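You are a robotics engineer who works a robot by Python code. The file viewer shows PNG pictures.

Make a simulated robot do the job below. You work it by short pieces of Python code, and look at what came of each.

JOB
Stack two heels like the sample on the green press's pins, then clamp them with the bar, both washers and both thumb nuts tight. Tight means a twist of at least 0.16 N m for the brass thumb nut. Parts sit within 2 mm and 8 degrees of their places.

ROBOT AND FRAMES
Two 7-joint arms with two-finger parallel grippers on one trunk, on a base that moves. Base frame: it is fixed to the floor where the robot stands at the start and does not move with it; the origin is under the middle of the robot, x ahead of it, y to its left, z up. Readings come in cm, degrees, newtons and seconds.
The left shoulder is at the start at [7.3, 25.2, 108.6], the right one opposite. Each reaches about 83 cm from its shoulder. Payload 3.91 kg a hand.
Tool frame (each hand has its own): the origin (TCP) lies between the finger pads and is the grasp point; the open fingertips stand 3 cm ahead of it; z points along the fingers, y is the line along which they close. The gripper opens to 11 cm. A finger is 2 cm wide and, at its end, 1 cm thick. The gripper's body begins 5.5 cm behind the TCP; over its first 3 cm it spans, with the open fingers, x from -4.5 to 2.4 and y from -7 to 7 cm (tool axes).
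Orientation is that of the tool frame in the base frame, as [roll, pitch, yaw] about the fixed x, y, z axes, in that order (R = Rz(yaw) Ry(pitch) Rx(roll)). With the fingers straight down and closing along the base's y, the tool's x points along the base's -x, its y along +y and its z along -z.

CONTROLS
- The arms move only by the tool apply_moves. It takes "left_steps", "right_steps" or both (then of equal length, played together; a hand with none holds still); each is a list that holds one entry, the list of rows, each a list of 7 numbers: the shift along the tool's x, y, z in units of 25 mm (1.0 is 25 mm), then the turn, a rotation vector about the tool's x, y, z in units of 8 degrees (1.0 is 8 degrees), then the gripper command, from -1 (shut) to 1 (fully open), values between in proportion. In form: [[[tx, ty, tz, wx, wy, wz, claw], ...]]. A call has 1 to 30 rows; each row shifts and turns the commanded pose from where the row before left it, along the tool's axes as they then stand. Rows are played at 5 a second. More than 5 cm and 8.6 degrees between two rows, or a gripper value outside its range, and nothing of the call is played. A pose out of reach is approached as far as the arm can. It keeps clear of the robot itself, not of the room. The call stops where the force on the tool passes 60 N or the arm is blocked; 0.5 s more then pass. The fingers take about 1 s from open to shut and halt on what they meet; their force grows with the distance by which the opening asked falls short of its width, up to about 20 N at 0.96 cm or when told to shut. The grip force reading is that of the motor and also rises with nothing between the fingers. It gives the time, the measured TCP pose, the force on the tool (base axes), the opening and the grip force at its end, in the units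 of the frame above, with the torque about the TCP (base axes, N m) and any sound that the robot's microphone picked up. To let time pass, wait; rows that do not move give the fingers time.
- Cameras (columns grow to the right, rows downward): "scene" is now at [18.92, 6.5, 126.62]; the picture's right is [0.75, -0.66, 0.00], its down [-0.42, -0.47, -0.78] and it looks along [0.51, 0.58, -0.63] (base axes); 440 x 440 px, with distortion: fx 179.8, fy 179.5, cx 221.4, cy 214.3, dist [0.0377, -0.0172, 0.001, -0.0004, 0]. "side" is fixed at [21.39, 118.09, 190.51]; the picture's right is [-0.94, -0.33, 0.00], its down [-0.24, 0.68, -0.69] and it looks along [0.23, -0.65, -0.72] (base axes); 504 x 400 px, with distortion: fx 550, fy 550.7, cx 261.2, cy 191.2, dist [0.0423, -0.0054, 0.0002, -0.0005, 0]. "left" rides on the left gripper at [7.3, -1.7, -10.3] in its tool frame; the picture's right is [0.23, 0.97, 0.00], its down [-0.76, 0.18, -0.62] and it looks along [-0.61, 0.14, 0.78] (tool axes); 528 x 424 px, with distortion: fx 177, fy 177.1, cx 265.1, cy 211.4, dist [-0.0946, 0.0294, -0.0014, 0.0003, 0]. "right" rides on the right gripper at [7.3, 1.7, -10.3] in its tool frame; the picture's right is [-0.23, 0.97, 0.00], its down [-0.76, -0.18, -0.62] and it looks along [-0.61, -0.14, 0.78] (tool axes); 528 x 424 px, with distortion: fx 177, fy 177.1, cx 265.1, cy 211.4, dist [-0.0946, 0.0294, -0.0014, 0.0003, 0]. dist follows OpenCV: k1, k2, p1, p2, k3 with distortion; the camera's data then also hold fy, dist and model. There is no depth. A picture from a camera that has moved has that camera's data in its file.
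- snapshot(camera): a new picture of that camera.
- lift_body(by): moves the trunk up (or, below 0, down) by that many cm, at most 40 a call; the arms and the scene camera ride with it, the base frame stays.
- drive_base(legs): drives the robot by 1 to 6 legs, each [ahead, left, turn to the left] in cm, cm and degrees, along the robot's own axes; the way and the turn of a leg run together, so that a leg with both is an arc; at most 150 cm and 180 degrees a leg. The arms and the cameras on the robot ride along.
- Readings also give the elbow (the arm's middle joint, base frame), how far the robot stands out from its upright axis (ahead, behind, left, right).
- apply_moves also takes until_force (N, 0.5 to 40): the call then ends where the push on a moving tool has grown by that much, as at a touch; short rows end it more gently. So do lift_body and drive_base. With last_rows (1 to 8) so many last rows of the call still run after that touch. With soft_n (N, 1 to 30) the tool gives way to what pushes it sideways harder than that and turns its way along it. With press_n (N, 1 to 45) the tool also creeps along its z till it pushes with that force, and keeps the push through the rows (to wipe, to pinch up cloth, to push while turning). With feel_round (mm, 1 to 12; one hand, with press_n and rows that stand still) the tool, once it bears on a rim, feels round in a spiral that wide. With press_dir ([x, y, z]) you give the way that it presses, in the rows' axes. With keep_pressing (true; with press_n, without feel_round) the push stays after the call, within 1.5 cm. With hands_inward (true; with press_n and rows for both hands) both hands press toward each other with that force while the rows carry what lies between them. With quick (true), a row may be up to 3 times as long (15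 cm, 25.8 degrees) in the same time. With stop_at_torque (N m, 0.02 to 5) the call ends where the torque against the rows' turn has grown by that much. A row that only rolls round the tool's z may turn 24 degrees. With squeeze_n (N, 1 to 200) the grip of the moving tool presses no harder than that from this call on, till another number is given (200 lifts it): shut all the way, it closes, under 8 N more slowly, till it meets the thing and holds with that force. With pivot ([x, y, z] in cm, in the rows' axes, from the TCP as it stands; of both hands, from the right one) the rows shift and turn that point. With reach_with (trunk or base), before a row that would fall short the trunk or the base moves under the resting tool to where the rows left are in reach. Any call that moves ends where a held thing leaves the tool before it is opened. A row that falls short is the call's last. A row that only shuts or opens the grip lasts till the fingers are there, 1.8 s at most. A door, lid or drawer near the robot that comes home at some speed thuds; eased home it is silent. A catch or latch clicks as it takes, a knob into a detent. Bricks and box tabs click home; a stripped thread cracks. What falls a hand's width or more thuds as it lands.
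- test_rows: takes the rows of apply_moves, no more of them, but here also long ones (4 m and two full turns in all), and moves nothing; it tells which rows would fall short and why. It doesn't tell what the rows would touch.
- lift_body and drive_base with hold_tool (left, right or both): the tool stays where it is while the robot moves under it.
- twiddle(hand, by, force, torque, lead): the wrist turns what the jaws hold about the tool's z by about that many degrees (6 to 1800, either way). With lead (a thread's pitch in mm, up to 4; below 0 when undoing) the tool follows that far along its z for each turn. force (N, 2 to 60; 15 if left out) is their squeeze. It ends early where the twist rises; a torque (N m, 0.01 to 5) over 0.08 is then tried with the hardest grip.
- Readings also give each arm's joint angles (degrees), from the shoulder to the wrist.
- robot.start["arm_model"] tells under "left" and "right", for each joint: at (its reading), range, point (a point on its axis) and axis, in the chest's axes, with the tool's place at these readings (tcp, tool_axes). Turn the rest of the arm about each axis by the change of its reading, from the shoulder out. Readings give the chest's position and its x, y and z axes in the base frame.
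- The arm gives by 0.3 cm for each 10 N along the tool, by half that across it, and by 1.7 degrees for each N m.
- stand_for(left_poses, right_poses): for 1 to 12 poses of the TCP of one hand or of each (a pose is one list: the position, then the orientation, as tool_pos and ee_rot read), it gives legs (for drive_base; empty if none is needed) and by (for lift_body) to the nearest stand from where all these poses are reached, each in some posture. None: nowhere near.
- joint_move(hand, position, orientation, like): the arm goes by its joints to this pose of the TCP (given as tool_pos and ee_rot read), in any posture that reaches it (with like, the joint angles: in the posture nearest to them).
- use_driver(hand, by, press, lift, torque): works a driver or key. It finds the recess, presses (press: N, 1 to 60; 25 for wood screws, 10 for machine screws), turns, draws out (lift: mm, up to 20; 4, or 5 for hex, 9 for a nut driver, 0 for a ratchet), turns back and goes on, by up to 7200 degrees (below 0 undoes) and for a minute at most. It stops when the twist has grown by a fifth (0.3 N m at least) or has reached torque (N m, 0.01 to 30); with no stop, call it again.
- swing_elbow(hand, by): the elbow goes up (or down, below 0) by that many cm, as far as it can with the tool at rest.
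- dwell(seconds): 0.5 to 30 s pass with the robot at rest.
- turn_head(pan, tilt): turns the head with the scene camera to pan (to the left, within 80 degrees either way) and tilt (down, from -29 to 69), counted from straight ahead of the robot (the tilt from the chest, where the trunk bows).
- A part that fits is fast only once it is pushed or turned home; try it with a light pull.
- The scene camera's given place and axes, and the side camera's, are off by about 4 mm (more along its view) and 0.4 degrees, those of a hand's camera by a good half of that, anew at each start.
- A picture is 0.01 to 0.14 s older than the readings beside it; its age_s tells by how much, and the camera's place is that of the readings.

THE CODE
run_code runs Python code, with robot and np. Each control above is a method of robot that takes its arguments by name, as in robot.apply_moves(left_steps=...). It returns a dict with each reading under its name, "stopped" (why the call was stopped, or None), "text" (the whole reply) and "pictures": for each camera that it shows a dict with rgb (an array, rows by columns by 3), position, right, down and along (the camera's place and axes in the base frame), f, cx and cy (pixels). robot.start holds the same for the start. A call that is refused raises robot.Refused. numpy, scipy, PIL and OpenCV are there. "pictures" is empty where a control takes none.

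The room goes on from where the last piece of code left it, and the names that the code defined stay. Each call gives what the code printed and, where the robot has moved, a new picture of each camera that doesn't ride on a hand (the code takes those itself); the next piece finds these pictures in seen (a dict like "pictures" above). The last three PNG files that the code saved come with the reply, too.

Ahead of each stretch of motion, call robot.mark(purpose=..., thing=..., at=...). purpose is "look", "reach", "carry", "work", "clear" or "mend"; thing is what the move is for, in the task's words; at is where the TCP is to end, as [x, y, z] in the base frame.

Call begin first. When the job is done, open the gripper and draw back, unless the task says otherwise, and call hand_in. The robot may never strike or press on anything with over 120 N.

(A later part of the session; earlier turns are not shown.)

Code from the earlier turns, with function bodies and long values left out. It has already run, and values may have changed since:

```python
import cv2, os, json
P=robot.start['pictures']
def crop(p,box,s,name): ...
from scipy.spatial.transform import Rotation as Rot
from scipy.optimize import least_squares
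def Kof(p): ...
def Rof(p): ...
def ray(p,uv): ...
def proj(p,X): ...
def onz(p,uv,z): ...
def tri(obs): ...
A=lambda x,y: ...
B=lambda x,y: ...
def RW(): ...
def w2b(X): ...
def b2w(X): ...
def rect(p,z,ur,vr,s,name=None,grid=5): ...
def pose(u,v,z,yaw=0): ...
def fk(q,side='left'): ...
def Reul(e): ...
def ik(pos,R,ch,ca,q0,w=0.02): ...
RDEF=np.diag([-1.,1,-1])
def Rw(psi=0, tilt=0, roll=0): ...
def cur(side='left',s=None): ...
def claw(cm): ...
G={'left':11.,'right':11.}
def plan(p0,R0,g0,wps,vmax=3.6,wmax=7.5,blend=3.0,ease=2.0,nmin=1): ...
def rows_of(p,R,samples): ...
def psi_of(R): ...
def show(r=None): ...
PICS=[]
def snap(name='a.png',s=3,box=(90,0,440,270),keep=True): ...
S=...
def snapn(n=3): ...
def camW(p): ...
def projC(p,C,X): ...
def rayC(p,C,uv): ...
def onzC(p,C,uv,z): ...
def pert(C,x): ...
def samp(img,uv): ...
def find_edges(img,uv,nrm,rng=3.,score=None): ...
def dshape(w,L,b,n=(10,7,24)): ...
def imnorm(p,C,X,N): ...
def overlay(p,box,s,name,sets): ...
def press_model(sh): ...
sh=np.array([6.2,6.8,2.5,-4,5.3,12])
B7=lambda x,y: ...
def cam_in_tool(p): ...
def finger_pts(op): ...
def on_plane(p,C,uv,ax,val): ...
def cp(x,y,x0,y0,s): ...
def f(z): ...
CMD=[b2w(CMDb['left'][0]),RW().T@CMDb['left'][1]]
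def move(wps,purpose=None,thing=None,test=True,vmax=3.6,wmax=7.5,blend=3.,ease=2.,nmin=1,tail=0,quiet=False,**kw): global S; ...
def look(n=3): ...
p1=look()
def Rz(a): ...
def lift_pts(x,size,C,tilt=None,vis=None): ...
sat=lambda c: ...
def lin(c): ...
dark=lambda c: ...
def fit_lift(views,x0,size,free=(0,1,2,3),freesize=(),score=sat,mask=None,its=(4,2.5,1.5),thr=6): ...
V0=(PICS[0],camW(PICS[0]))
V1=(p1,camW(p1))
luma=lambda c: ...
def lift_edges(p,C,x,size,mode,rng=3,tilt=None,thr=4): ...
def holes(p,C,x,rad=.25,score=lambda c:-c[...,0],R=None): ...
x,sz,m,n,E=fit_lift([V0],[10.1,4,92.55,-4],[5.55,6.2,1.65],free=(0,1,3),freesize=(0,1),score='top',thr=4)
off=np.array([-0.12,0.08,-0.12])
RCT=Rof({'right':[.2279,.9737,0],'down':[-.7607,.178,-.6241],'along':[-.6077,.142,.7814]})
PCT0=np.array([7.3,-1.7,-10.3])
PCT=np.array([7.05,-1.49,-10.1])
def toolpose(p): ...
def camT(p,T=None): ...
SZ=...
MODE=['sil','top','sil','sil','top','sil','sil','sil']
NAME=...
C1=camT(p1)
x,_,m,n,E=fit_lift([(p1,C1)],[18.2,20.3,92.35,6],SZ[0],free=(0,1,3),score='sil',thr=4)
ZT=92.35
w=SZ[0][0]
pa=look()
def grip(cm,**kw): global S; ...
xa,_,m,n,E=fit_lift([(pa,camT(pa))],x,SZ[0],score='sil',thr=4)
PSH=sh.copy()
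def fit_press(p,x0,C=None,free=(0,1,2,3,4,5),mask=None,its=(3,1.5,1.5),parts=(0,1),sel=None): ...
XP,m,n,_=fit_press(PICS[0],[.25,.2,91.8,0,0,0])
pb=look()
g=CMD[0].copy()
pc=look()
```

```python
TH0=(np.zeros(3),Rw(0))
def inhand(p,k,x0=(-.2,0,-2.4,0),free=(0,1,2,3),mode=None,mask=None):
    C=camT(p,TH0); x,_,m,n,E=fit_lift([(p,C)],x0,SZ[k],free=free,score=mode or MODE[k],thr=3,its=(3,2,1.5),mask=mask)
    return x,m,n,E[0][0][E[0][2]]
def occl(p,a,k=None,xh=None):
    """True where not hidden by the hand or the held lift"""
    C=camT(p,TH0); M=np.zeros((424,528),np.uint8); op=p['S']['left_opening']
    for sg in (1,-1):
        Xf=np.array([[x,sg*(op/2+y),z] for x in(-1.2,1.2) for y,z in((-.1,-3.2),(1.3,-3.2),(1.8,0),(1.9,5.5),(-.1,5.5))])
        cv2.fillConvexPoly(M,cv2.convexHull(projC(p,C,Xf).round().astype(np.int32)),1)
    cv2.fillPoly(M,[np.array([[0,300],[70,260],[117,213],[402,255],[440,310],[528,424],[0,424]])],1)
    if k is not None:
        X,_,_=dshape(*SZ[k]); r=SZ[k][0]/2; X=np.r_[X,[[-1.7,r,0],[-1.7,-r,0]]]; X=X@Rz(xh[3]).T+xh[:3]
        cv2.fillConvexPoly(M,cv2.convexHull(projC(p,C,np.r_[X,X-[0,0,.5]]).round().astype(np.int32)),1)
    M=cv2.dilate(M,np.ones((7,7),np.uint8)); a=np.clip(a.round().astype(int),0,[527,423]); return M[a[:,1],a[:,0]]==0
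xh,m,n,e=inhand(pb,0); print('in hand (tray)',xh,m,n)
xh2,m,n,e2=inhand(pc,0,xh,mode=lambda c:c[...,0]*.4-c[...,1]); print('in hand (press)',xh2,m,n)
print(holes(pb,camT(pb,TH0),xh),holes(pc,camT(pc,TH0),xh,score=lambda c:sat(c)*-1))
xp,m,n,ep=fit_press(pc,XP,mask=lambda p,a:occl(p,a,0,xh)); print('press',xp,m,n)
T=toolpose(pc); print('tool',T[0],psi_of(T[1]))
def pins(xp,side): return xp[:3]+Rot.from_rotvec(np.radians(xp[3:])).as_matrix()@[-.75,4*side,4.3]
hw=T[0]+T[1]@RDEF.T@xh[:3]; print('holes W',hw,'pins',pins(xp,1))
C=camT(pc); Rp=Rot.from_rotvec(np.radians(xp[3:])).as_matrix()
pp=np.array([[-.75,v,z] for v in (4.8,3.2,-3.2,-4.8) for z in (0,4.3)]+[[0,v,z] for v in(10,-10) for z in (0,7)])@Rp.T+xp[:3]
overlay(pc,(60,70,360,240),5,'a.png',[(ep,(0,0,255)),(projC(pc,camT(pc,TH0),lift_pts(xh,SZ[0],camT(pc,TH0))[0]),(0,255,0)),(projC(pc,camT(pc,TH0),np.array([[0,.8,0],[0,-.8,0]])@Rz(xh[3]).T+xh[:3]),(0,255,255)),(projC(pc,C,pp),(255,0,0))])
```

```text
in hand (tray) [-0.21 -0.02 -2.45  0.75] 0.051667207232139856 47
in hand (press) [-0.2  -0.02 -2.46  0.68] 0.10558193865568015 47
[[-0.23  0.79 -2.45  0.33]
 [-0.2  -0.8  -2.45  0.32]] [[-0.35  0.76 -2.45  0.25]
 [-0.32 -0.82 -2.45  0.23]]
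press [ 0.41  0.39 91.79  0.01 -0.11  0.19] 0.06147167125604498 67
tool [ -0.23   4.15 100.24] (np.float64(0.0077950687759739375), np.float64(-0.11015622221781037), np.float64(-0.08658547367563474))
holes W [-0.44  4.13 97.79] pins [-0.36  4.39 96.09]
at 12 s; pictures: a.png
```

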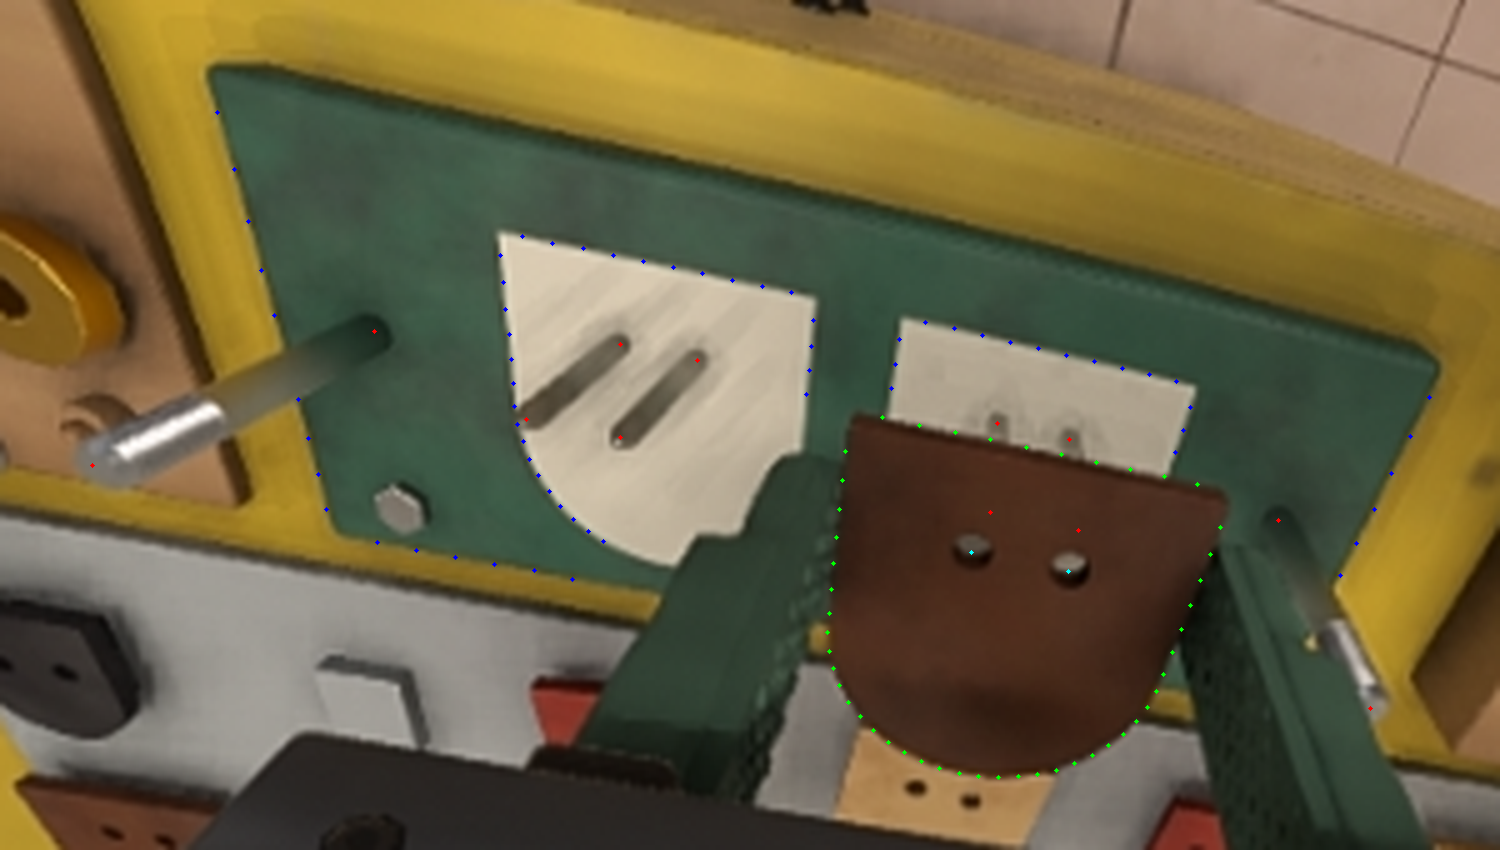

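```python
d=pins(xp,1)-hw; dyaw=xp[5]-(psi_of(T[1])[0]+xh[3]); print(d,dyaw)
a=CMD[0]+[d[0],d[1],-.7]; Rn=Rz(dyaw)@CMD[1]
zs=CMD[0][2]+(xp[2]+.5-hw[2])
print(zs)
move([(a,Rn,w-1.4),([a[0],a[1],zs+.05],Rn,w-1.4)],'carry',NAME[0],vmax=.5,blend=0,ease=1,until_force=7)
pd_=look(); crop(pd_,(100,50,400,250),5,'a.png')
```

```text
[ 0.08  0.26 -1.7 ] -0.5689496854062892
94.69746955040038
t 14.5 W [-0.01  4.5  94.83] psi,tilt,roll [-0.47 -0.   -0.1 ] F [-2.62  0.52  1.9 ] T [-0.06  0.05 -0.04] open 5.83 gf 20.2 q [  25  102   12  137  -78   85 -108] stop None
    ["left joints allow a turn about the tool's z of: [60.0, -300.0]"]
    meas-cmd [0.21 0.04 0.08] [-0.1   0.    0.09] 13 rows
at 14 s; pictures: scene, side, a.png
```

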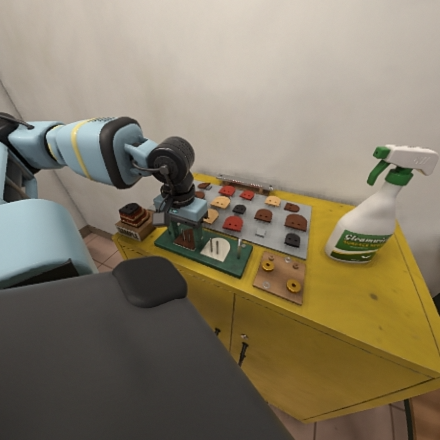

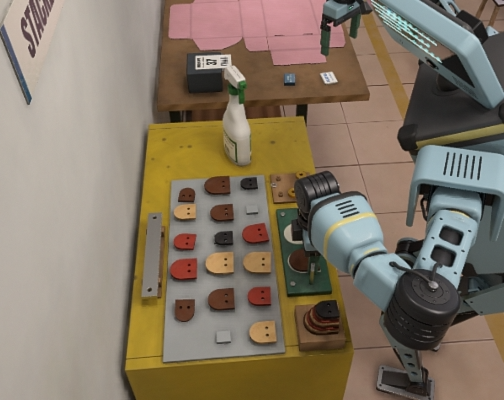

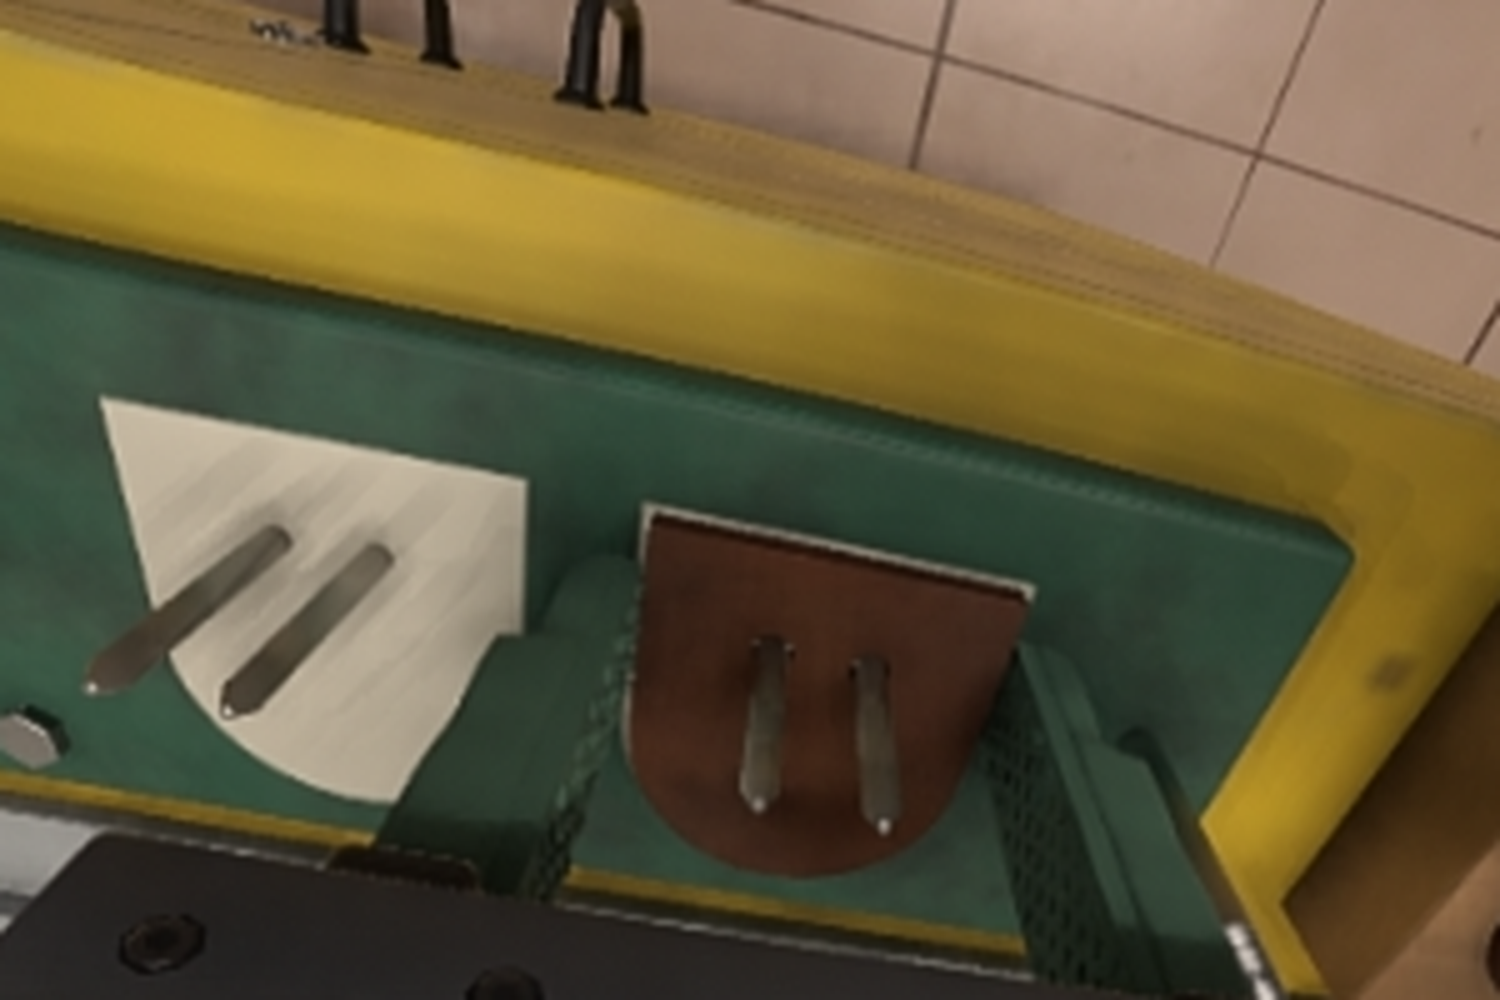

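```python
xp2,m,n,ep=fit_press(pd_,XP,mask=lambda p,a:occl(p,a,0,xh)); print('press',xp2,m,n)
T=toolpose(pd_); hw=T[0]+T[1]@RDEF.T@xh[:3]; print('holes',hw,'pins',pins(xp2,1),T[0]-CMD[0])
C=camT(pd_)
for uv,v in (((93,689),-4.8),((228,710),-3.2),((759,805),3.2),((884,826),4.8)):
    d=rayC(pd_,C,cp(*uv,100,50,5))[0]; b_=xp2[:3]+[-.75,v,0]; tt=np.dot(b_[:2]-C[0][:2],d[:2])/np.dot(d[:2],d[:2]); print('tip',C[0]+tt*d-xp2[:3])
sc=seen['scene']; sd=seen['side']
# show bottle with vertical reference lines at u=12
def lines(p,box,s,name):
    sets=[]
    for v in (-26,-28,-30,-32,-34,-36,-38):
        sets.append((proj(p,w2b([[12,v,z] for z in np.arange(90,120.1,2)])),(255,0,0) if v!=-30 else (0,0,255)))
    overlay(p,box,s,name,sets)
lines(sc,(290,130,440,280),6,'a.png')
pr_=P['right']; 
sets=[(proj(sd,w2b([[u,-33,z] for z in np.arange(90,120.1,2)])),(255,0,0) if u!=12 else (0,0,255)) for u in (8,10,12,14,16)]
overlay(sd,(190,50,290,200),6,'b.png',sets)
rect(PICS[0],90.6,(-8,25),(-42,-10),28,'c.png')
```

```text
press [ 0.37  0.33 91.73  0.29 -0.16  0.11] 0.04423489433971797 48
holes [-0.37  4.4  92.32] pins [-0.39  4.31 96.05] [ 0.06 -0.04  0.03]
tip [-0.71 -4.76  4.51]
tip [-0.72 -3.16  4.47]
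tip [-0.76  3.33  4.54]
tip [-0.79  4.92  4.56]
at 14 s; pictures: a.png, b.png, c.png
```

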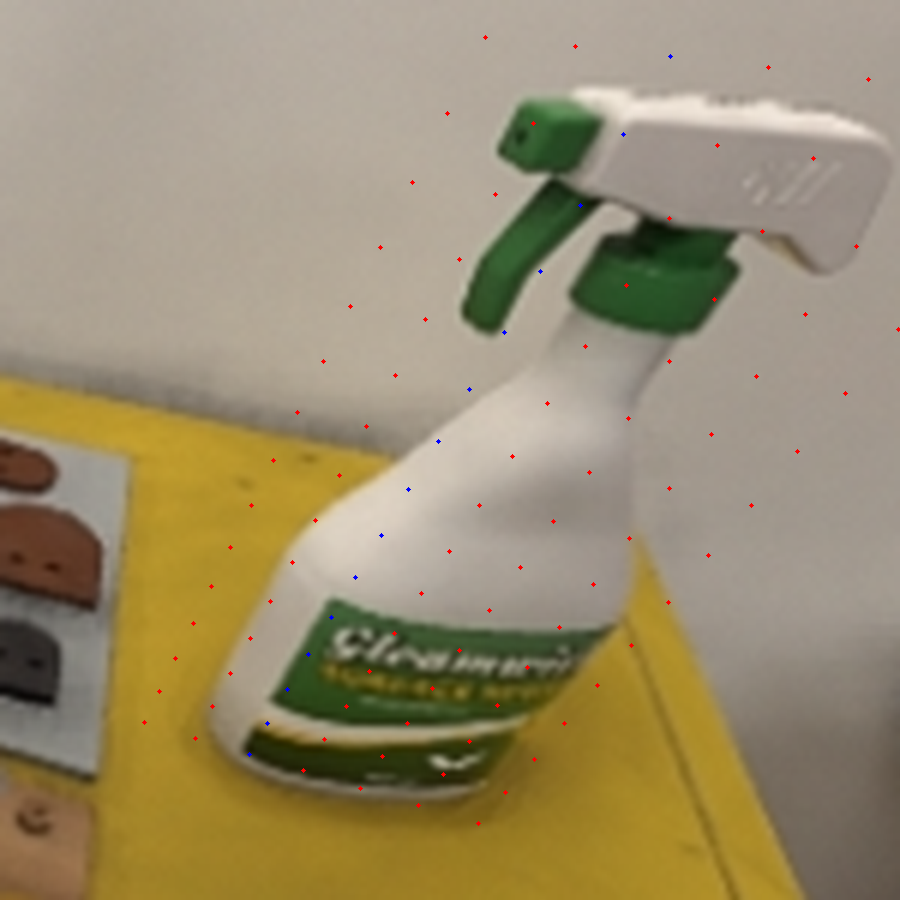

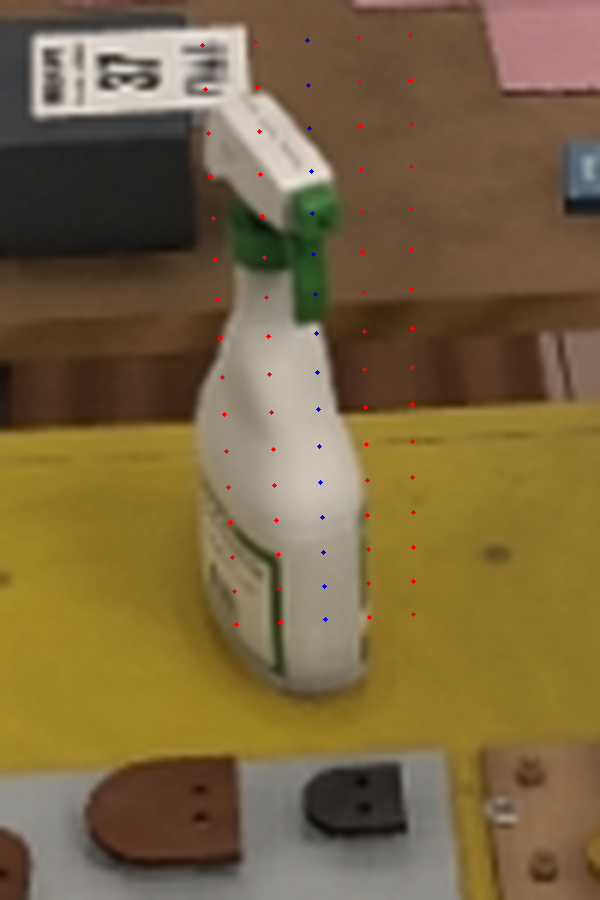

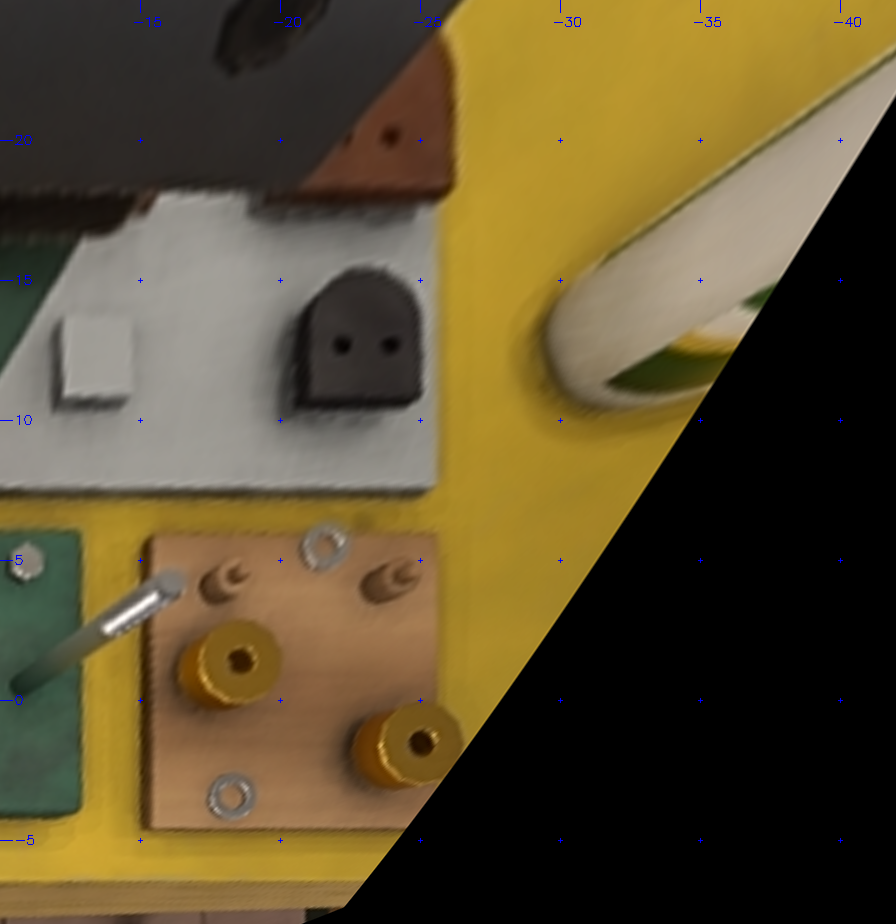

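```python
# front bottom edge of the plate as a further landmark
t_=np.linspace(-11,11,24); fe=[]
for q,xq in ((PICS[0],XP),(pc,xp),(pd_,xp2)):
    Rq=Rot.from_rotvec(np.radians(xq[3:])).as_matrix(); C=camT(q); Cq=(Rq.T@(C[0]-xq[:3]),C[1]@Rq)
    X=np.c_[np.full(24,-4.25),t_,np.full(24,-1.2)]; a,n=imnorm(q,Cq,X,np.tile([-1.,0,0],(24,1))); e,st=find_edges(q['rgbf'],a,n,4,lambda c:-c[...,0])
    ok=(a[:,0]>4); U=onzC(q,Cq,e[ok],-1.2)[:,0]; print(np.median(U).round(3),U.std().round(3)); fe.append(np.median(U))
UF=fe[1]
_pm=press_model
def press_model(sh,_pm=_pm):
    X,N,K=_pm(sh); return np.r_[X,np.c_[np.full(24,UF),t_,np.full(24,-1.2)]],np.r_[N,np.tile([-1.,0,0],(24,1))],np.r_[K,[1]*24]
print(fit_press(pc,XP,mask=lambda p,a:occl(p,a,0,xh),parts=(1,))[:3], fit_press(pc,XP,mask=lambda p,a:occl(p,a,0,xh),parts=(1,),free=(0,1,2,5))[:3])
XP=np.array([.37,.33,91.77,0,0,.15])
def release(k,side,extra=.6):
    robot.mark(purpose='clear',thing=NAME[k],at=[float(v) for v in np.round(w2b(CMD[0]),1)]); grip(SZ[k][0]+extra)
release(0,1)
g=CMD[0].copy()
move([([g[0],g[1],100.5],CMD[1],w+.6),([8,-2,101.5],Rw(0),w+.7),([18.3,-20.9,100],Rw(0),w+.7),([18.3,-20.9,98],Rw(0),w+.7)],'reach',NAME[0],blend=2.5)
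p2=look(); crop(p2,(0,0,528,300),3,'a.png'); rect(p2,92.55,(5,36),(-36,6),32,'b.png')
```

```text
-4.283 0.011
-4.284 0.007
-4.308 0.012
(array([ 0.42,  0.41, 91.76, -0.2 ,  0.1 ,  0.15]), np.float64(0.06239126149427024), np.int64(45)) (array([ 0.41,  0.4 , 91.77, -0.07, -0.09,  0.17]), np.float64(0.06223634220776085), np.int64(45))
t 15.0 W [ 0.03  4.51 94.8 ] psi,tilt,roll [-0.47 -0.2  -0.2 ] F [0.11 0.5  0.7 ] T [-0.02  0.04  0.01] open 6.45 gf 0.2 q [  25  102   12  137  -78   85 -108] stop None
    ['left_mean force: [-0.99, -0.76, 0.67]', 'right_mean force: [0.18, -0.05, 0.4]', "left joints allow a turn about the tool's z of: [60.0, -300.0]"]
Traceback (most recent call last):
  File "code23", line 18, in <module>
    move([([g[0],g[1],100.5],CMD[1],w+.6),([8,-2,101.5],Rw(0),w+.7),([18.3,-20.9,100],Rw(0),w+.7),([18.3,-20.9,98],Rw(0),w+.7)],'reach',NAME[0],blend=2.5)
    ~~~~^^^^^^^^^^^^^^^^^^^^^^^^^^^^^^^^^^^^^^^^^^^^^^^^^^^^^^^^^^^^^^^^^^^^^^^^^^^^^^^^^^^^^^^^^^^^^^^^^^^^^^^^^^^^^^^^^^^^^^^^^^^^^^^^^^^^^^^^^^^^^^^^^^
  File "code15", line 10, in move
    if 'every row' not in t: raise Exception(t)
                             ^^^^^^^^^^^^^^^^^^
Exception: left hand would fall short: row 12 (row 12: joint 2 at its end (1 is at the shoulder); short by 1.2 cm and 0.0 degrees; another posture of the arm reaches the last pose; with reach_with the robot looks for a place from which the rows are in reach)
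at 15 s; pictures: scene, side
```

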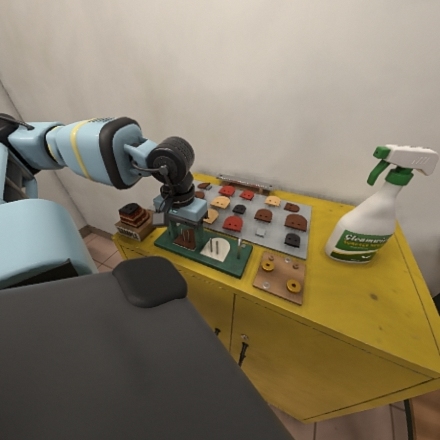

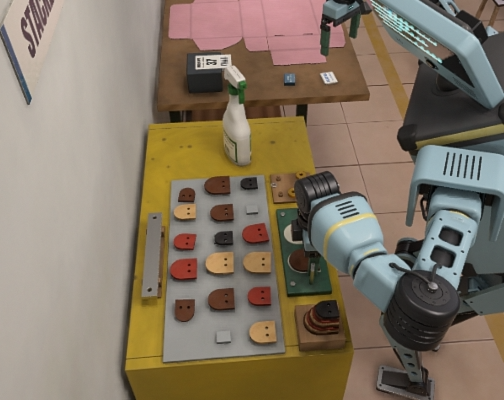

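```python
def trial(wps,**kw):
    sm=plan(CMD[0],CMD[1],G['left'],wps,**kw); rows=rows_of(CMD[0],CMD[1],sm); return len(rows),robot.test_rows(left_steps=[rows])['text'][:330]
for vm in (3,2.4,1.8):
    print(vm,trial([([g[0],g[1],100.5],CMD[1],w+.6),([8,-2,101],Rw(0),w+.7),([18.3,-20.9,98],Rw(0),w+.7),([18.3,-20.9,94.7],Rw(0),w+.7)],vmax=vm,blend=2.5))
for tg,ps in (([27,-12.5,94.7],0),([27,-18.5,94],0),([11,-20.9,94.7],0),([-1.5,-22,95],0),([5,-21,94],0),([-3.5,-18,94],0),([27,-3.4,94.7],-8),([26.4,4.3,94.7],0),([27,14,94.7],90)):
    print(tg,trial([([g[0],g[1],101.5],CMD[1],w+.6),([tg[0],tg[1],101],Rw(ps),w+.7),(tg,Rw(ps),w+.7)],vmax=2.5,blend=2.5))
print(S['left_elbow'])
```

```text
3 (16, 'left hand would fall short: row 14 (row 14: joint 2 at its end (1 is at the shoulder); short by 0.5 cm and 0.0 degrees; another posture of the arm reaches the last pose; with reach_with the robot looks for a place from which the rows are in reach)')
2.4 (19, 'left hand would fall short: row 17 (row 17: joint 2 at its end (1 is at the shoulder); short by 0.9 cm and 0.0 degrees; another posture of the arm reaches the last pose; with reach_with the robot looks for a place from which the rows are in reach)')
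1.8 (25, 'left hand would fall short: row 23 (row 23: joint 2 at its end (1 is at the shoulder); short by 1.3 cm and 0.0 degrees; another posture of the arm reaches the last pose; with reach_with the robot looks for a place from which the rows are in reach)')
[27, -12.5, 94.7] (20, 'every row is in reach')
[27, -18.5, 94] (21, 'left hand would fall short: row 16, 17, 18 (row 16: joint 2 at its end (1 is at the shoulder); short by 0.5 cm and 0.0 degrees; another posture of the arm reaches the last pose; with reach_with the robot looks for a place from which the rows are in reach)')
[11, -20.9, 94.7] (18, 'every row is in reach')
[-1.5, -22, 95] (17, 'every row is in reach')
[5, -21, 94] (18, 'every row is in reach')
[-3.5, -18, 94] (16, 'every row is in reach')
[27, -3.4, 94.7] (18, 'every row is in reach')
[26.4, 4.3, 94.7] (18, 'every row is in reach')
[27, 14, 94.7] (19, 'every row is in reach')
[13.38, 65.68, 115.85]
at 15 s; pictures: scene, side
```

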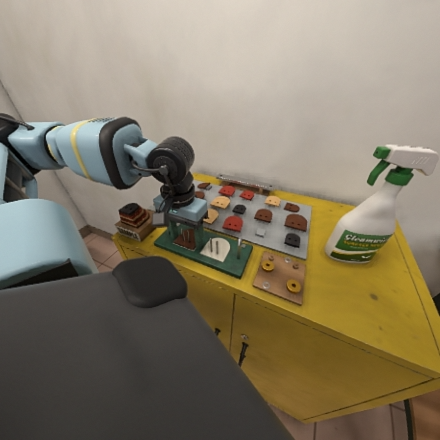

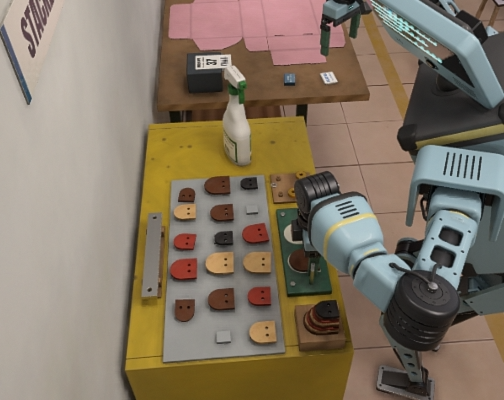

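```python
CH=np.array(S['chest position']); CA=np.array(S['chest axes']).T; print(CH, b2w(CH+CA@[2,25.2,0]))
def ik_e(pos,R,ez,q0,ch=None,ca=None):
    ch=CH if ch is None else ch; ca=CA if ca is None else ca
    pc_=ca.T@(w2b(pos)-ch); Rc=ca.T@RW()@R
    def f(q):
        p,Rq,pts=fk(q); return np.r_[p-pc_,20*Rot.from_matrix(Rq@Rc.T).as_rotvec(),(ch+ca@pts[3])[2]-ez]
    s=least_squares(f,q0); return s.x,np.linalg.norm(s.fun)
qn=np.array(S['left_joint angles'])
for tg in ([18.3,-20.9,95],[18.3,-20.9,100],[27,-18.5,94],[27,-18.5,99]):
    q=qn.copy()
    for ez in (125,121,117,113,109,105,101):
        q,e=ik_e(tg,Rw(0),ez,q); print(tg,ez,q.round(),round(e,2))
```

```text
[  8.31   8.19 109.61] [-28.61   4.91 108.59]
[18.3, -20.9, 95] 125 [ -24.  162.   36.   77.  -44.   65. -124.] 0.0
[18.3, -20.9, 95] 121 [ -32.  154.   53.   77.  -60.   74. -117.] 0.0
[18.3, -20.9, 95] 117 [ -41.  150.   69.   77.  -72.   83. -113.] 0.0
[18.3, -20.9, 95] 113 [ -50.  148.   85.   77.  -82.   91. -111.] 0.0
[18.3, -20.9, 95] 109 [ -59.  148.  100.   77.  -92.  100. -111.] 0.0
[18.3, -20.9, 95] 105 [ -68.  151.  115.   77. -103.  108. -112.] 0.0
[18.3, -20.9, 95] 101 [ -77.  156.  131.   77. -116.  117. -115.] 0.0
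[18.3, -20.9, 100] 125 [ -24.  158.   46.   75.  -50.   75. -122.] 0.0
[18.3, -20.9, 100] 121 [ -33.  152.   63.   75.  -64.   84. -116.] 0.0
[18.3, -20.9, 100] 117 [ -42.  149.   79.   75.  -75.   92. -113.] 0.0
[18.3, -20.9, 100] 113 [ -51.  149.   95.   75.  -86.  101. -111.] 0.0
[18.3, -20.9, 100] 109 [ -60.  151.  111.   75.  -97.  110. -112.] 0.0
[18.3, -20.9, 100] 105 [ -69.  155.  128.   75. -110.  119. -114.] 0.0
[18.3, -20.9, 100] 101 [ -77.  163.  146.   75. -128.  129. -121.] 0.0
[27, -18.5, 94] 125 [ -26.  179.   -1.   59.    0.   61. -157.] 1.62
[27, -18.5, 94] 121 [ -32.  170.   19.   50.  -23.   70. -147.] 0.0
[27, -18.5, 94] 117 [ -41.  159.   53.   50.  -57.   79. -135.] 0.0
[27, -18.5, 94] 113 [ -50.  155.   78.   50.  -78.   89. -131.] 0.0
[27, -18.5, 94] 109 [ -60.  155.  101.   50.  -97.   98. -131.] 0.0
[27, -18.5, 94] 105 [ -69.  159.  126.   50. -118.  108. -134.] 0.0
[27, -18.5, 94] 101 [ -77.  169.  158.   50. -152.  118. -145.] 0.0
[27, -18.5, 99] 125 [ -25.  179.   -1.   52.   -0.   71. -157.] 0.72
[27, -18.5, 99] 121 [ -33.  164.   38.   47.  -41.   80. -141.] 0.0
[27, -18.5, 99] 117 [ -42.  158.   67.   47.  -68.   90. -134.] 0.0
[27, -18.5, 99] 113 [ -51.  156.   93.   47.  -89.   99. -132.] 0.0
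[27, -18.5, 99] 109 [ -61.  159.  119.   47. -111.  109. -134.] 0.0
[27, -18.5, 99] 105 [ -70.  167.  151.   47. -144.  119. -143.] 0.0
[27, -18.5, 99] 101 [ -77.  179.  180.   54. -180.  125. -157.] 1.15
at 15 s; pictures: none, as the robot has not moved
```

```python
shb=CH+CA@[2,25.2,0]
for sv,su,hd in ((0,-28.3,-8),(-2,-28.3,-5),(-3,-28.3,0),(2,-28.3,-12)):
    ca=Rz(hd)@CA; ch=np.r_[w2b([su,sv,0])[:2],shb[2]]-ca@[2,25.2,0]; print('stand',sv,su,hd,ch)
    for tg,ps in (([18.3,-20.9,95],0),([27,-18.5,94],0),([-1.5,-22,95],0),([10.9,21.2,95],0),([18.5,12.7,95],0),([-.2,4.4,95],0),([-.2,4.4,100],0),([-.2,-3.6,100],0)):
        q,e=ik_e(tg,Rw(ps),118,qn,ch,ca); print('   ',tg,q.round(),round(e,2))
```

```text
stand 0 -28.3 -8 [  7.12   4.32 109.61]
    [18.3, -20.9, 95] [ -34.  135.   60.   85.  -71.   81. -114.] 0.0
    [27, -18.5, 94] [ -36.  143.   48.   60.  -60.   78. -135.] 0.0
    [-1.5, -22, 95] [-33. 130.  70. 125. -76.  81. -77.] 0.0
    [10.9, 21.2, 95] [  78.  115.  -56.  102.  -74.   81. -157.] 0.0
    [18.5, 12.7, 95] [ 214.   73. -192.   92.  -73.   81. -149.] 0.0
    [-0.2, 4.4, 95] [  76.  113.  -43.  137.  -76.   81. -118.] 0.0
    [-0.2, 4.4, 100] [  78.  113.  -35.  135.  -69.   90. -118.] 0.0
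    [-0.2, -3.6, 100] [  35.  105.   11.  135.  -69.   90. -102.] 0.0
stand -2 -28.3 -5 [  9.24   2.26 109.61]
    [18.3, -20.9, 95] [ -34.  135.   61.   87.  -72.   81. -115.] 0.0
    [27, -18.5, 94] [ -36.  143.   50.   62.  -61.   78. -135.] 0.0
    [-1.5, -22, 95] [-33. 130.  70. 127. -76.  81. -78.] 0.0
    [10.9, 21.2, 95] [  75.  114.  -53.  100.  -74.   81. -161.] 0.0
    [18.5, 12.7, 95] [ 209.   73. -187.   91.  -73.   81. -152.] 0.0
    [-0.2, 4.4, 95] [  77.  114.  -45.  137.  -76.   81. -122.] 0.0
    [-0.2, 4.4, 100] [  79.  113.  -36.  134.  -69.   90. -123.] 0.0
    [-0.2, -3.6, 100] [  39.  105.    7.  135.  -69.   90. -106.] 0.0
stand -3 -28.3 0 [ 11.84   1.11 109.61]
    [18.3, -20.9, 95] [ -36.  138.   63.   88.  -72.   81. -115.] 0.0
    [27, -18.5, 94] [ -37.  146.   53.   64.  -62.   78. -135.] 0.0
    [-1.5, -22, 95] [-35. 132.  73. 128. -76.  81. -79.] 0.0
    [10.9, 21.2, 95] [  66.  111.  -44.   98.  -74.   81. -162.] 0.0
    [18.5, 12.7, 95] [  15.  108.    7.   90.  -72.   81. -154.] 0.0
    [-0.2, 4.4, 95] [  71.  111.  -38.  136.  -76.   81. -124.] 0.0
    [-0.2, 4.4, 100] [  74.  111.  -30.  134.  -69.   90. -125.] 0.0
    [-0.2, -3.6, 100] [  29.  105.   18.  135.  -69.   90. -108.] 0.0
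stand 2 -28.3 -12 [  4.58   6.56 109.61]
    [18.3, -20.9, 95] [ -34.  135.   59.   82.  -71.   81. -114.] 0.0
    [27, -18.5, 94] [ -35.  143.   45.   57.  -57.   78. -135.] 0.0
    [-1.5, -22, 95] [-33. 130.  69. 122. -76.  81. -76.] 0.0
    [10.9, 21.2, 95] [  82.  118.  -60.  104.  -75.   81. -153.] 0.0
    [18.5, 12.7, 95] [  41.  107.  -19.   93.  -73.   81. -146.] 0.0
    [-0.2, 4.4, 95] [  76.  113.  -44.  138.  -76.   81. -113.] 0.0
    [-0.2, 4.4, 100] [  79.  113.  -35.  135.  -69.   90. -114.] 0.0
    [-0.2, -3.6, 100] [ 34. 105.  12. 134. -69.  90. -98.] 0.0
at 15 s; pictures: none, as the robot has not moved
```

```python
move([([g[0],g[1],100.8],CMD[1],w+.6),([7,3,102.5],Rw(4),w+.7)],'clear',NAME[0],blend=2.5)
robot.mark(purpose='reach',thing=NAME[0],at=[float(v) for v in np.round(w2b([8.5,-6,102.5]),1)])
S=robot.drive_base(legs=[[-1.1,-3.0,-8]]); show(); print(S['robot x, y, heading'])
CMD[:]=cur(); CMD[1]=Rw(psi_of(CMD[1])[0])
print(trial([([18.3,-20.9,100],Rw(0),w+.7),([18.3,-20.9,94.7],Rw(0),w+.7)],blend=2.5))
move([([18.3,-20.9,100.5],Rw(0),w+.7),([18.3,-20.9,98],Rw(0),w+.7)],'reach',NAME[0],blend=2.5)
p2=look(); crop(p2,(0,0,528,300),3,'a.png'); rect(p2,92.55,(5,36),(-36,6),32,'b.png')
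```

```text
t 16.6 W [  7.09   3.   102.42] psi,tilt,roll [ 3.83 -0.01  0.2 ] F [ 0.46 -0.43  0.4 ] T [ 0.01 -0.    0.  ] open 6.45 gf 0.0 q [  16  118   24  119  -63   83 -116] stop None
    ["left joints allow a turn about the tool's z of: [60.0, -300.0]"]
    meas-cmd [ 0.09 -0.   -0.08] [ 0.2   0.01 -0.17] 6 rows
t 18.0 W [  6.67  -6.7  102.41] psi,tilt,roll [-4.27  0.21  0.18] F [-0.8  -0.08  1.2 ] T [-0.03  0.03 -0.02] open 6.45 gf 0.1 q [  16  118   24  119  -63   83 -116] stop None
[1.84, 5.22, -8.2]
(9, 'every row is in reach')
t 20.0 W [ 18.42 -20.91  97.98] psi,tilt,roll [-0.07  0.1   0.2 ] F [ 0.68 -0.2   0.9 ] T [ 0.01 -0.    0.  ] open 6.45 gf 0.1 q [ -24  140   47   83  -61   77 -118] stop None
    ["left joints allow a turn about the tool's z of: [50.0, -290.0]"]
    meas-cmd [ 0.12 -0.01 -0.02] [ 0.2  -0.1  -0.07] 8 rows
at 20 s; pictures: scene, side, a.png, b.png
```

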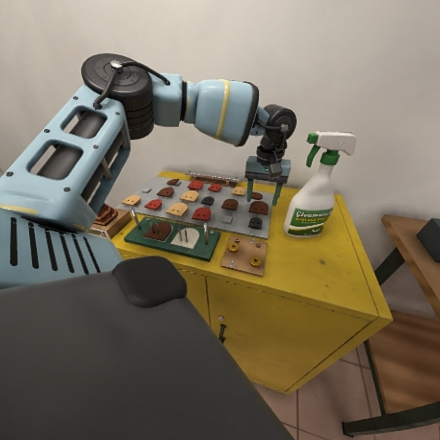

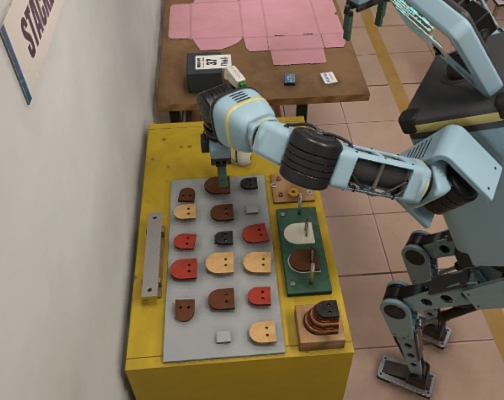

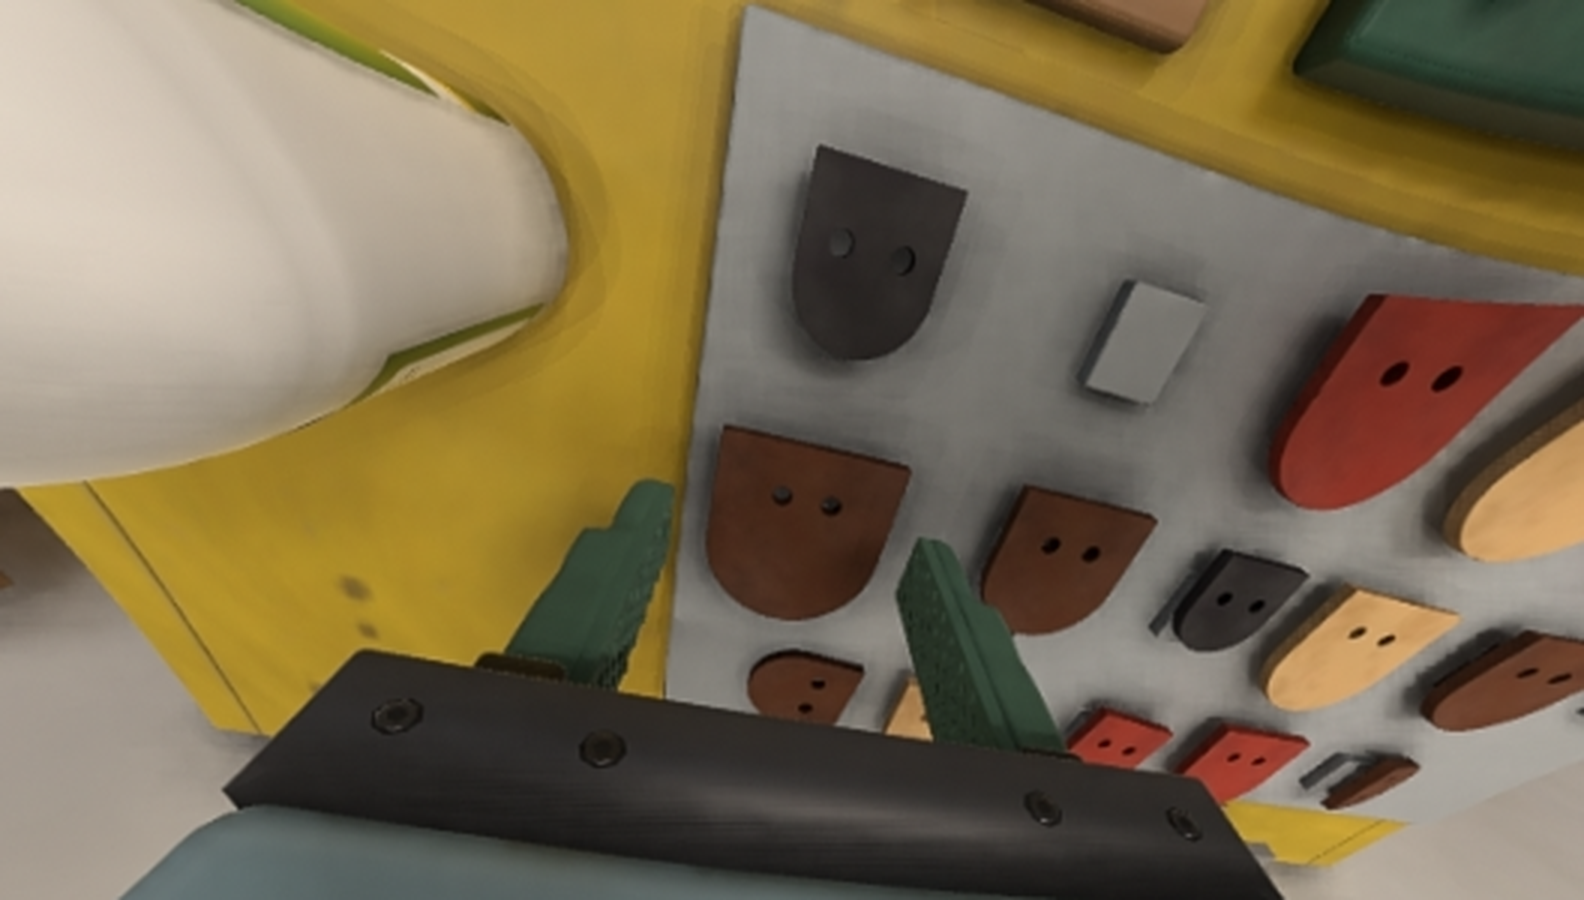

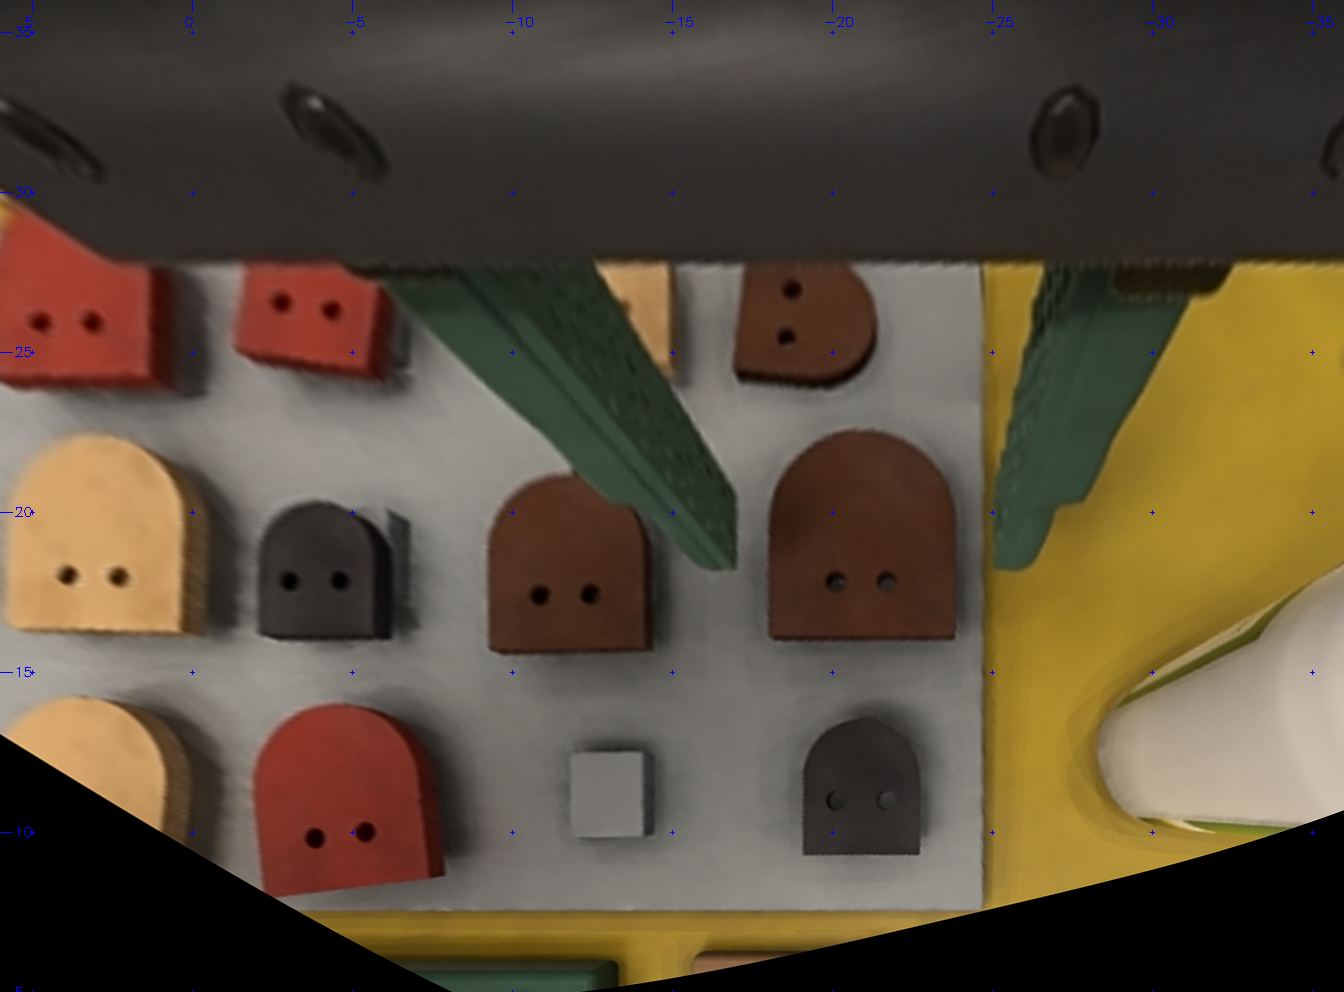

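```python
LIFT={}
def meas(p,k,x0,free=(0,1,3),its=(5,3,1.5),show_=True):
    C=camT(p); x,_,m,n,E=fit_lift([(p,C)],x0,SZ[k],free=free,score=MODE[k],thr=4,mask=lambda p,a:occl(p,a),its=its)
    if show_: print(NAME[k],x,round(m,2),n)
    return x
for key,k,x0 in (('0b',0,[18.1,-20.7,ZT,0]),('7b',7,[11.2,-20.7,ZT,0]),('3b',3,[17.7,-11.4,ZT,0]),('2b',2,[10.2,-4.4,ZT,7]),('7a',7,[18.1,-3.6,ZT,0]),('1b',1,[18.3,3.3,ZT,-1])):
    LIFT[key]=meas(p2,k,x0); meas(p2,k,LIFT[key],free=(0,1,2,3),its=(2,1.5))
for key,k,x0 in (('2a',2,[26.6,4.5,ZT,0]),('3a',3,[18.7,12.9,ZT,0]),('4a',4,[10.9,21.3,ZT,0]),('5a',5,[11.1,12.8,ZT,-3]),('5b',5,[27.1,-3.2,ZT,-8]),('1b',1,[18.55,3.5,ZT,-1]),('0a',0,[18.14,20.35,ZT,6])):
    LIFT[key+'_']=meas(p1,k,x0)
LIFT['1a_']=meas(PICS[0],1,[10.05,4.1,ZT,-5.5])
GD=.55
def gpose(x):
    g=x[:3]+Rz(x[3])@[.2,0,0]; g[2]=x[2]+3-GD; return g
def close_on(k):
    w=SZ[k][0]; robot.mark(purpose='reach',thing=NAME[k],at=[float(v) for v in np.round(w2b(CMD[0]),1)]); grip(w-1.4)
    assert abs(S['left_opening']-w)<.45,'no hold'
    p=look(); xh,m,n,e=inhand(p,k); print('in hand',xh,round(m,2),n); return p,xh
def pinsW(side): return pins(XP,side)
def carry(k,side,xh,via=None):
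    w=SZ[k][0]; g=CMD[0].copy(); Rn=Rw(XP[5]-xh[3]); tgt=pinsW(side)-Rn@RDEF.T@xh[:3]; tgt[2]=XP[2]+4.55+.5+.7-xh[2]
    via=via or [([4.8,tgt[1]+np.clip((g[1]-tgt[1])*.04,-.6,.6),101.3],Rn,w-1.4)]
    move([([g[0],g[1],99.5],CMD[1],w-1.4)]+via+[(tgt,Rn,w-1.4)],'carry',NAME[k],blend=2.5)
def align(k,side,xh,parts=(1,),save='a.png'):
    p=look(); xp,m,n,ep=fit_press(p,XP,mask=lambda p,a:occl(p,a,k,xh),parts=parts,free=(0,1,2,5)); T=toolpose(p)
    hw=T[0]+T[1]@RDEF.T@xh[:3]; d=pins(xp,side)-hw; dyaw=xp[5]-(psi_of(T[1])[0]+xh[3])
    print('press',xp,round(m,2),n,'corr',d,round(dyaw,2)); C0_=camT(p,TH0)
    if save: overlay(p,(90,70,420,240),4,save,[(ep,(0,0,255)),(projC(p,C0_,lift_pts(xh,SZ[k],C0_)[0][::3]),(0,255,0))])
    assert m<.2 and n>25 and np.abs(d[:2]).max()<.6 and abs(dyaw)<3
    return d,dyaw,CMD[0][2]+(xp[2]+.5*(k+1)-hw[2])
def insert(k,d,dyaw,zs,dz=.1):
    w=SZ[k][0]; a=CMD[0]+[d[0],d[1],-.3]; Rn=Rz(dyaw)@CMD[1]
    move([(a,Rn,w-1.4),([a[0],a[1],zs+dz],Rn,w-1.4)],'carry',NAME[k],vmax=.5,blend=0,ease=1,until_force=8)
    return S['stopped'] is None
x=LIFT['0b']; g=gpose(x)
move([(g+[0,0,1.8],Rw(x[3]),w+.6),(g,Rw(x[3]),w+.6)],'reach',NAME[0],vmax=1.6,blend=1.)
pb,xh=close_on(0)
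carry(0,-1,xh)
al=align(0,-1,xh)
```

```text
large brown lift [ 18.16 -20.56  92.35   0.07] 0.11 47
large brown lift [ 18.14 -20.57  92.39   0.04] 0.1 47
black top lift [ 11.28 -20.57  92.35   0.1 ] 0.22 48
black top lift [ 11.27 -20.52  92.15   0.17] 0.15 48
middle brown lift [ 17.72 -11.31  92.35   0.83] 0.1 33
middle brown lift [ 17.79 -11.16  92.16   1.12] 0.07 33
large red lift [10.22 -4.31 92.35  6.86] 0.2 39
large red lift [10.21 -4.17 92.24  6.73] 0.11 39
black top lift [18.1  -3.49 92.35  2.07] 0.2 48
black top lift [18.23 -3.16 92.07  0.35] 0.06 48
large tan lift [18.29  3.47 92.35  0.01] 0.24 48
large tan lift [18.43  3.91 92.09 -1.57] 0.07 48
large red lift [26.57  4.48 92.35  0.74] 0.16 36
middle brown lift [18.71 12.9  92.35  0.  ] 0.09 27
small tan lift [10.85 21.29 92.35  0.08] 0.27 48
small red lift [11.06 12.85 92.35 -2.78] 0.12 48
small red lift [27.08 -3.21 92.35 -7.92] 0.12 38
large tan lift [18.55  3.52 92.35 -1.25] 0.15 47
large brown lift [18.14 20.35 92.35  6.18] 0.08 48
large tan lift [10.12  4.17 92.35 -5.28] 0.12 39
t 21.3 W [ 18.41 -20.56  94.69] psi,tilt,roll [-0.07  0.1   0.2 ] F [ 0.32 -0.26 -0.2 ] T [ 0.03 -0.03 -0.02] open 6.45 gf 0.2 q [ -26  139   46   85  -62   73 -118] stop None
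    ["left joints allow a turn about the tool's z of: [60.0, -290.0]"]
    meas-cmd [ 0.05  0.01 -0.11] [ 0.2  -0.1  -0.14] 5 rows
t 21.9 W [ 18.41 -20.54  94.69] psi,tilt,roll [-0.07  0.1   0.2 ] F [-0.64  0.29 -0.2 ] T [ 0.02 -0.01  0.03] open 5.83 gf 19.7 q [ -26  139   45   85  -62   73 -118] stop None
    ['left_mean force: [0.12, 0.31, 0.07]', 'right_mean force: [-0.14, 0.26, -0.2]', "left joints allow a turn about the tool's z of: [60.0, -290.0]"]
in hand [-0.13 -0.03 -2.43  0.17] 0.08 47
t 24.4 W [-0.18 -3.74 99.95] psi,tilt,roll [-0.07  0.2   0.2 ] F [ 0.35  0.28 -0.8 ] T [ 0.01 -0.01 -0.02] open 5.83 gf 19.9 q [ 13  97  37 135 -72  99 -98] stop None
    ["left joints allow a turn about the tool's z of: [70.0, -270.0]"]
    meas-cmd [ 0.06 -0.09  0.  ] [ 0.2  -0.2  -0.06] 11 rows
press [ 0.32  0.35 91.71  0.    0.    0.21] 0.07 39 corr [-0.05  0.13 -1.47] 0.1
at 24 s; pictures: scene, side, a.png
```

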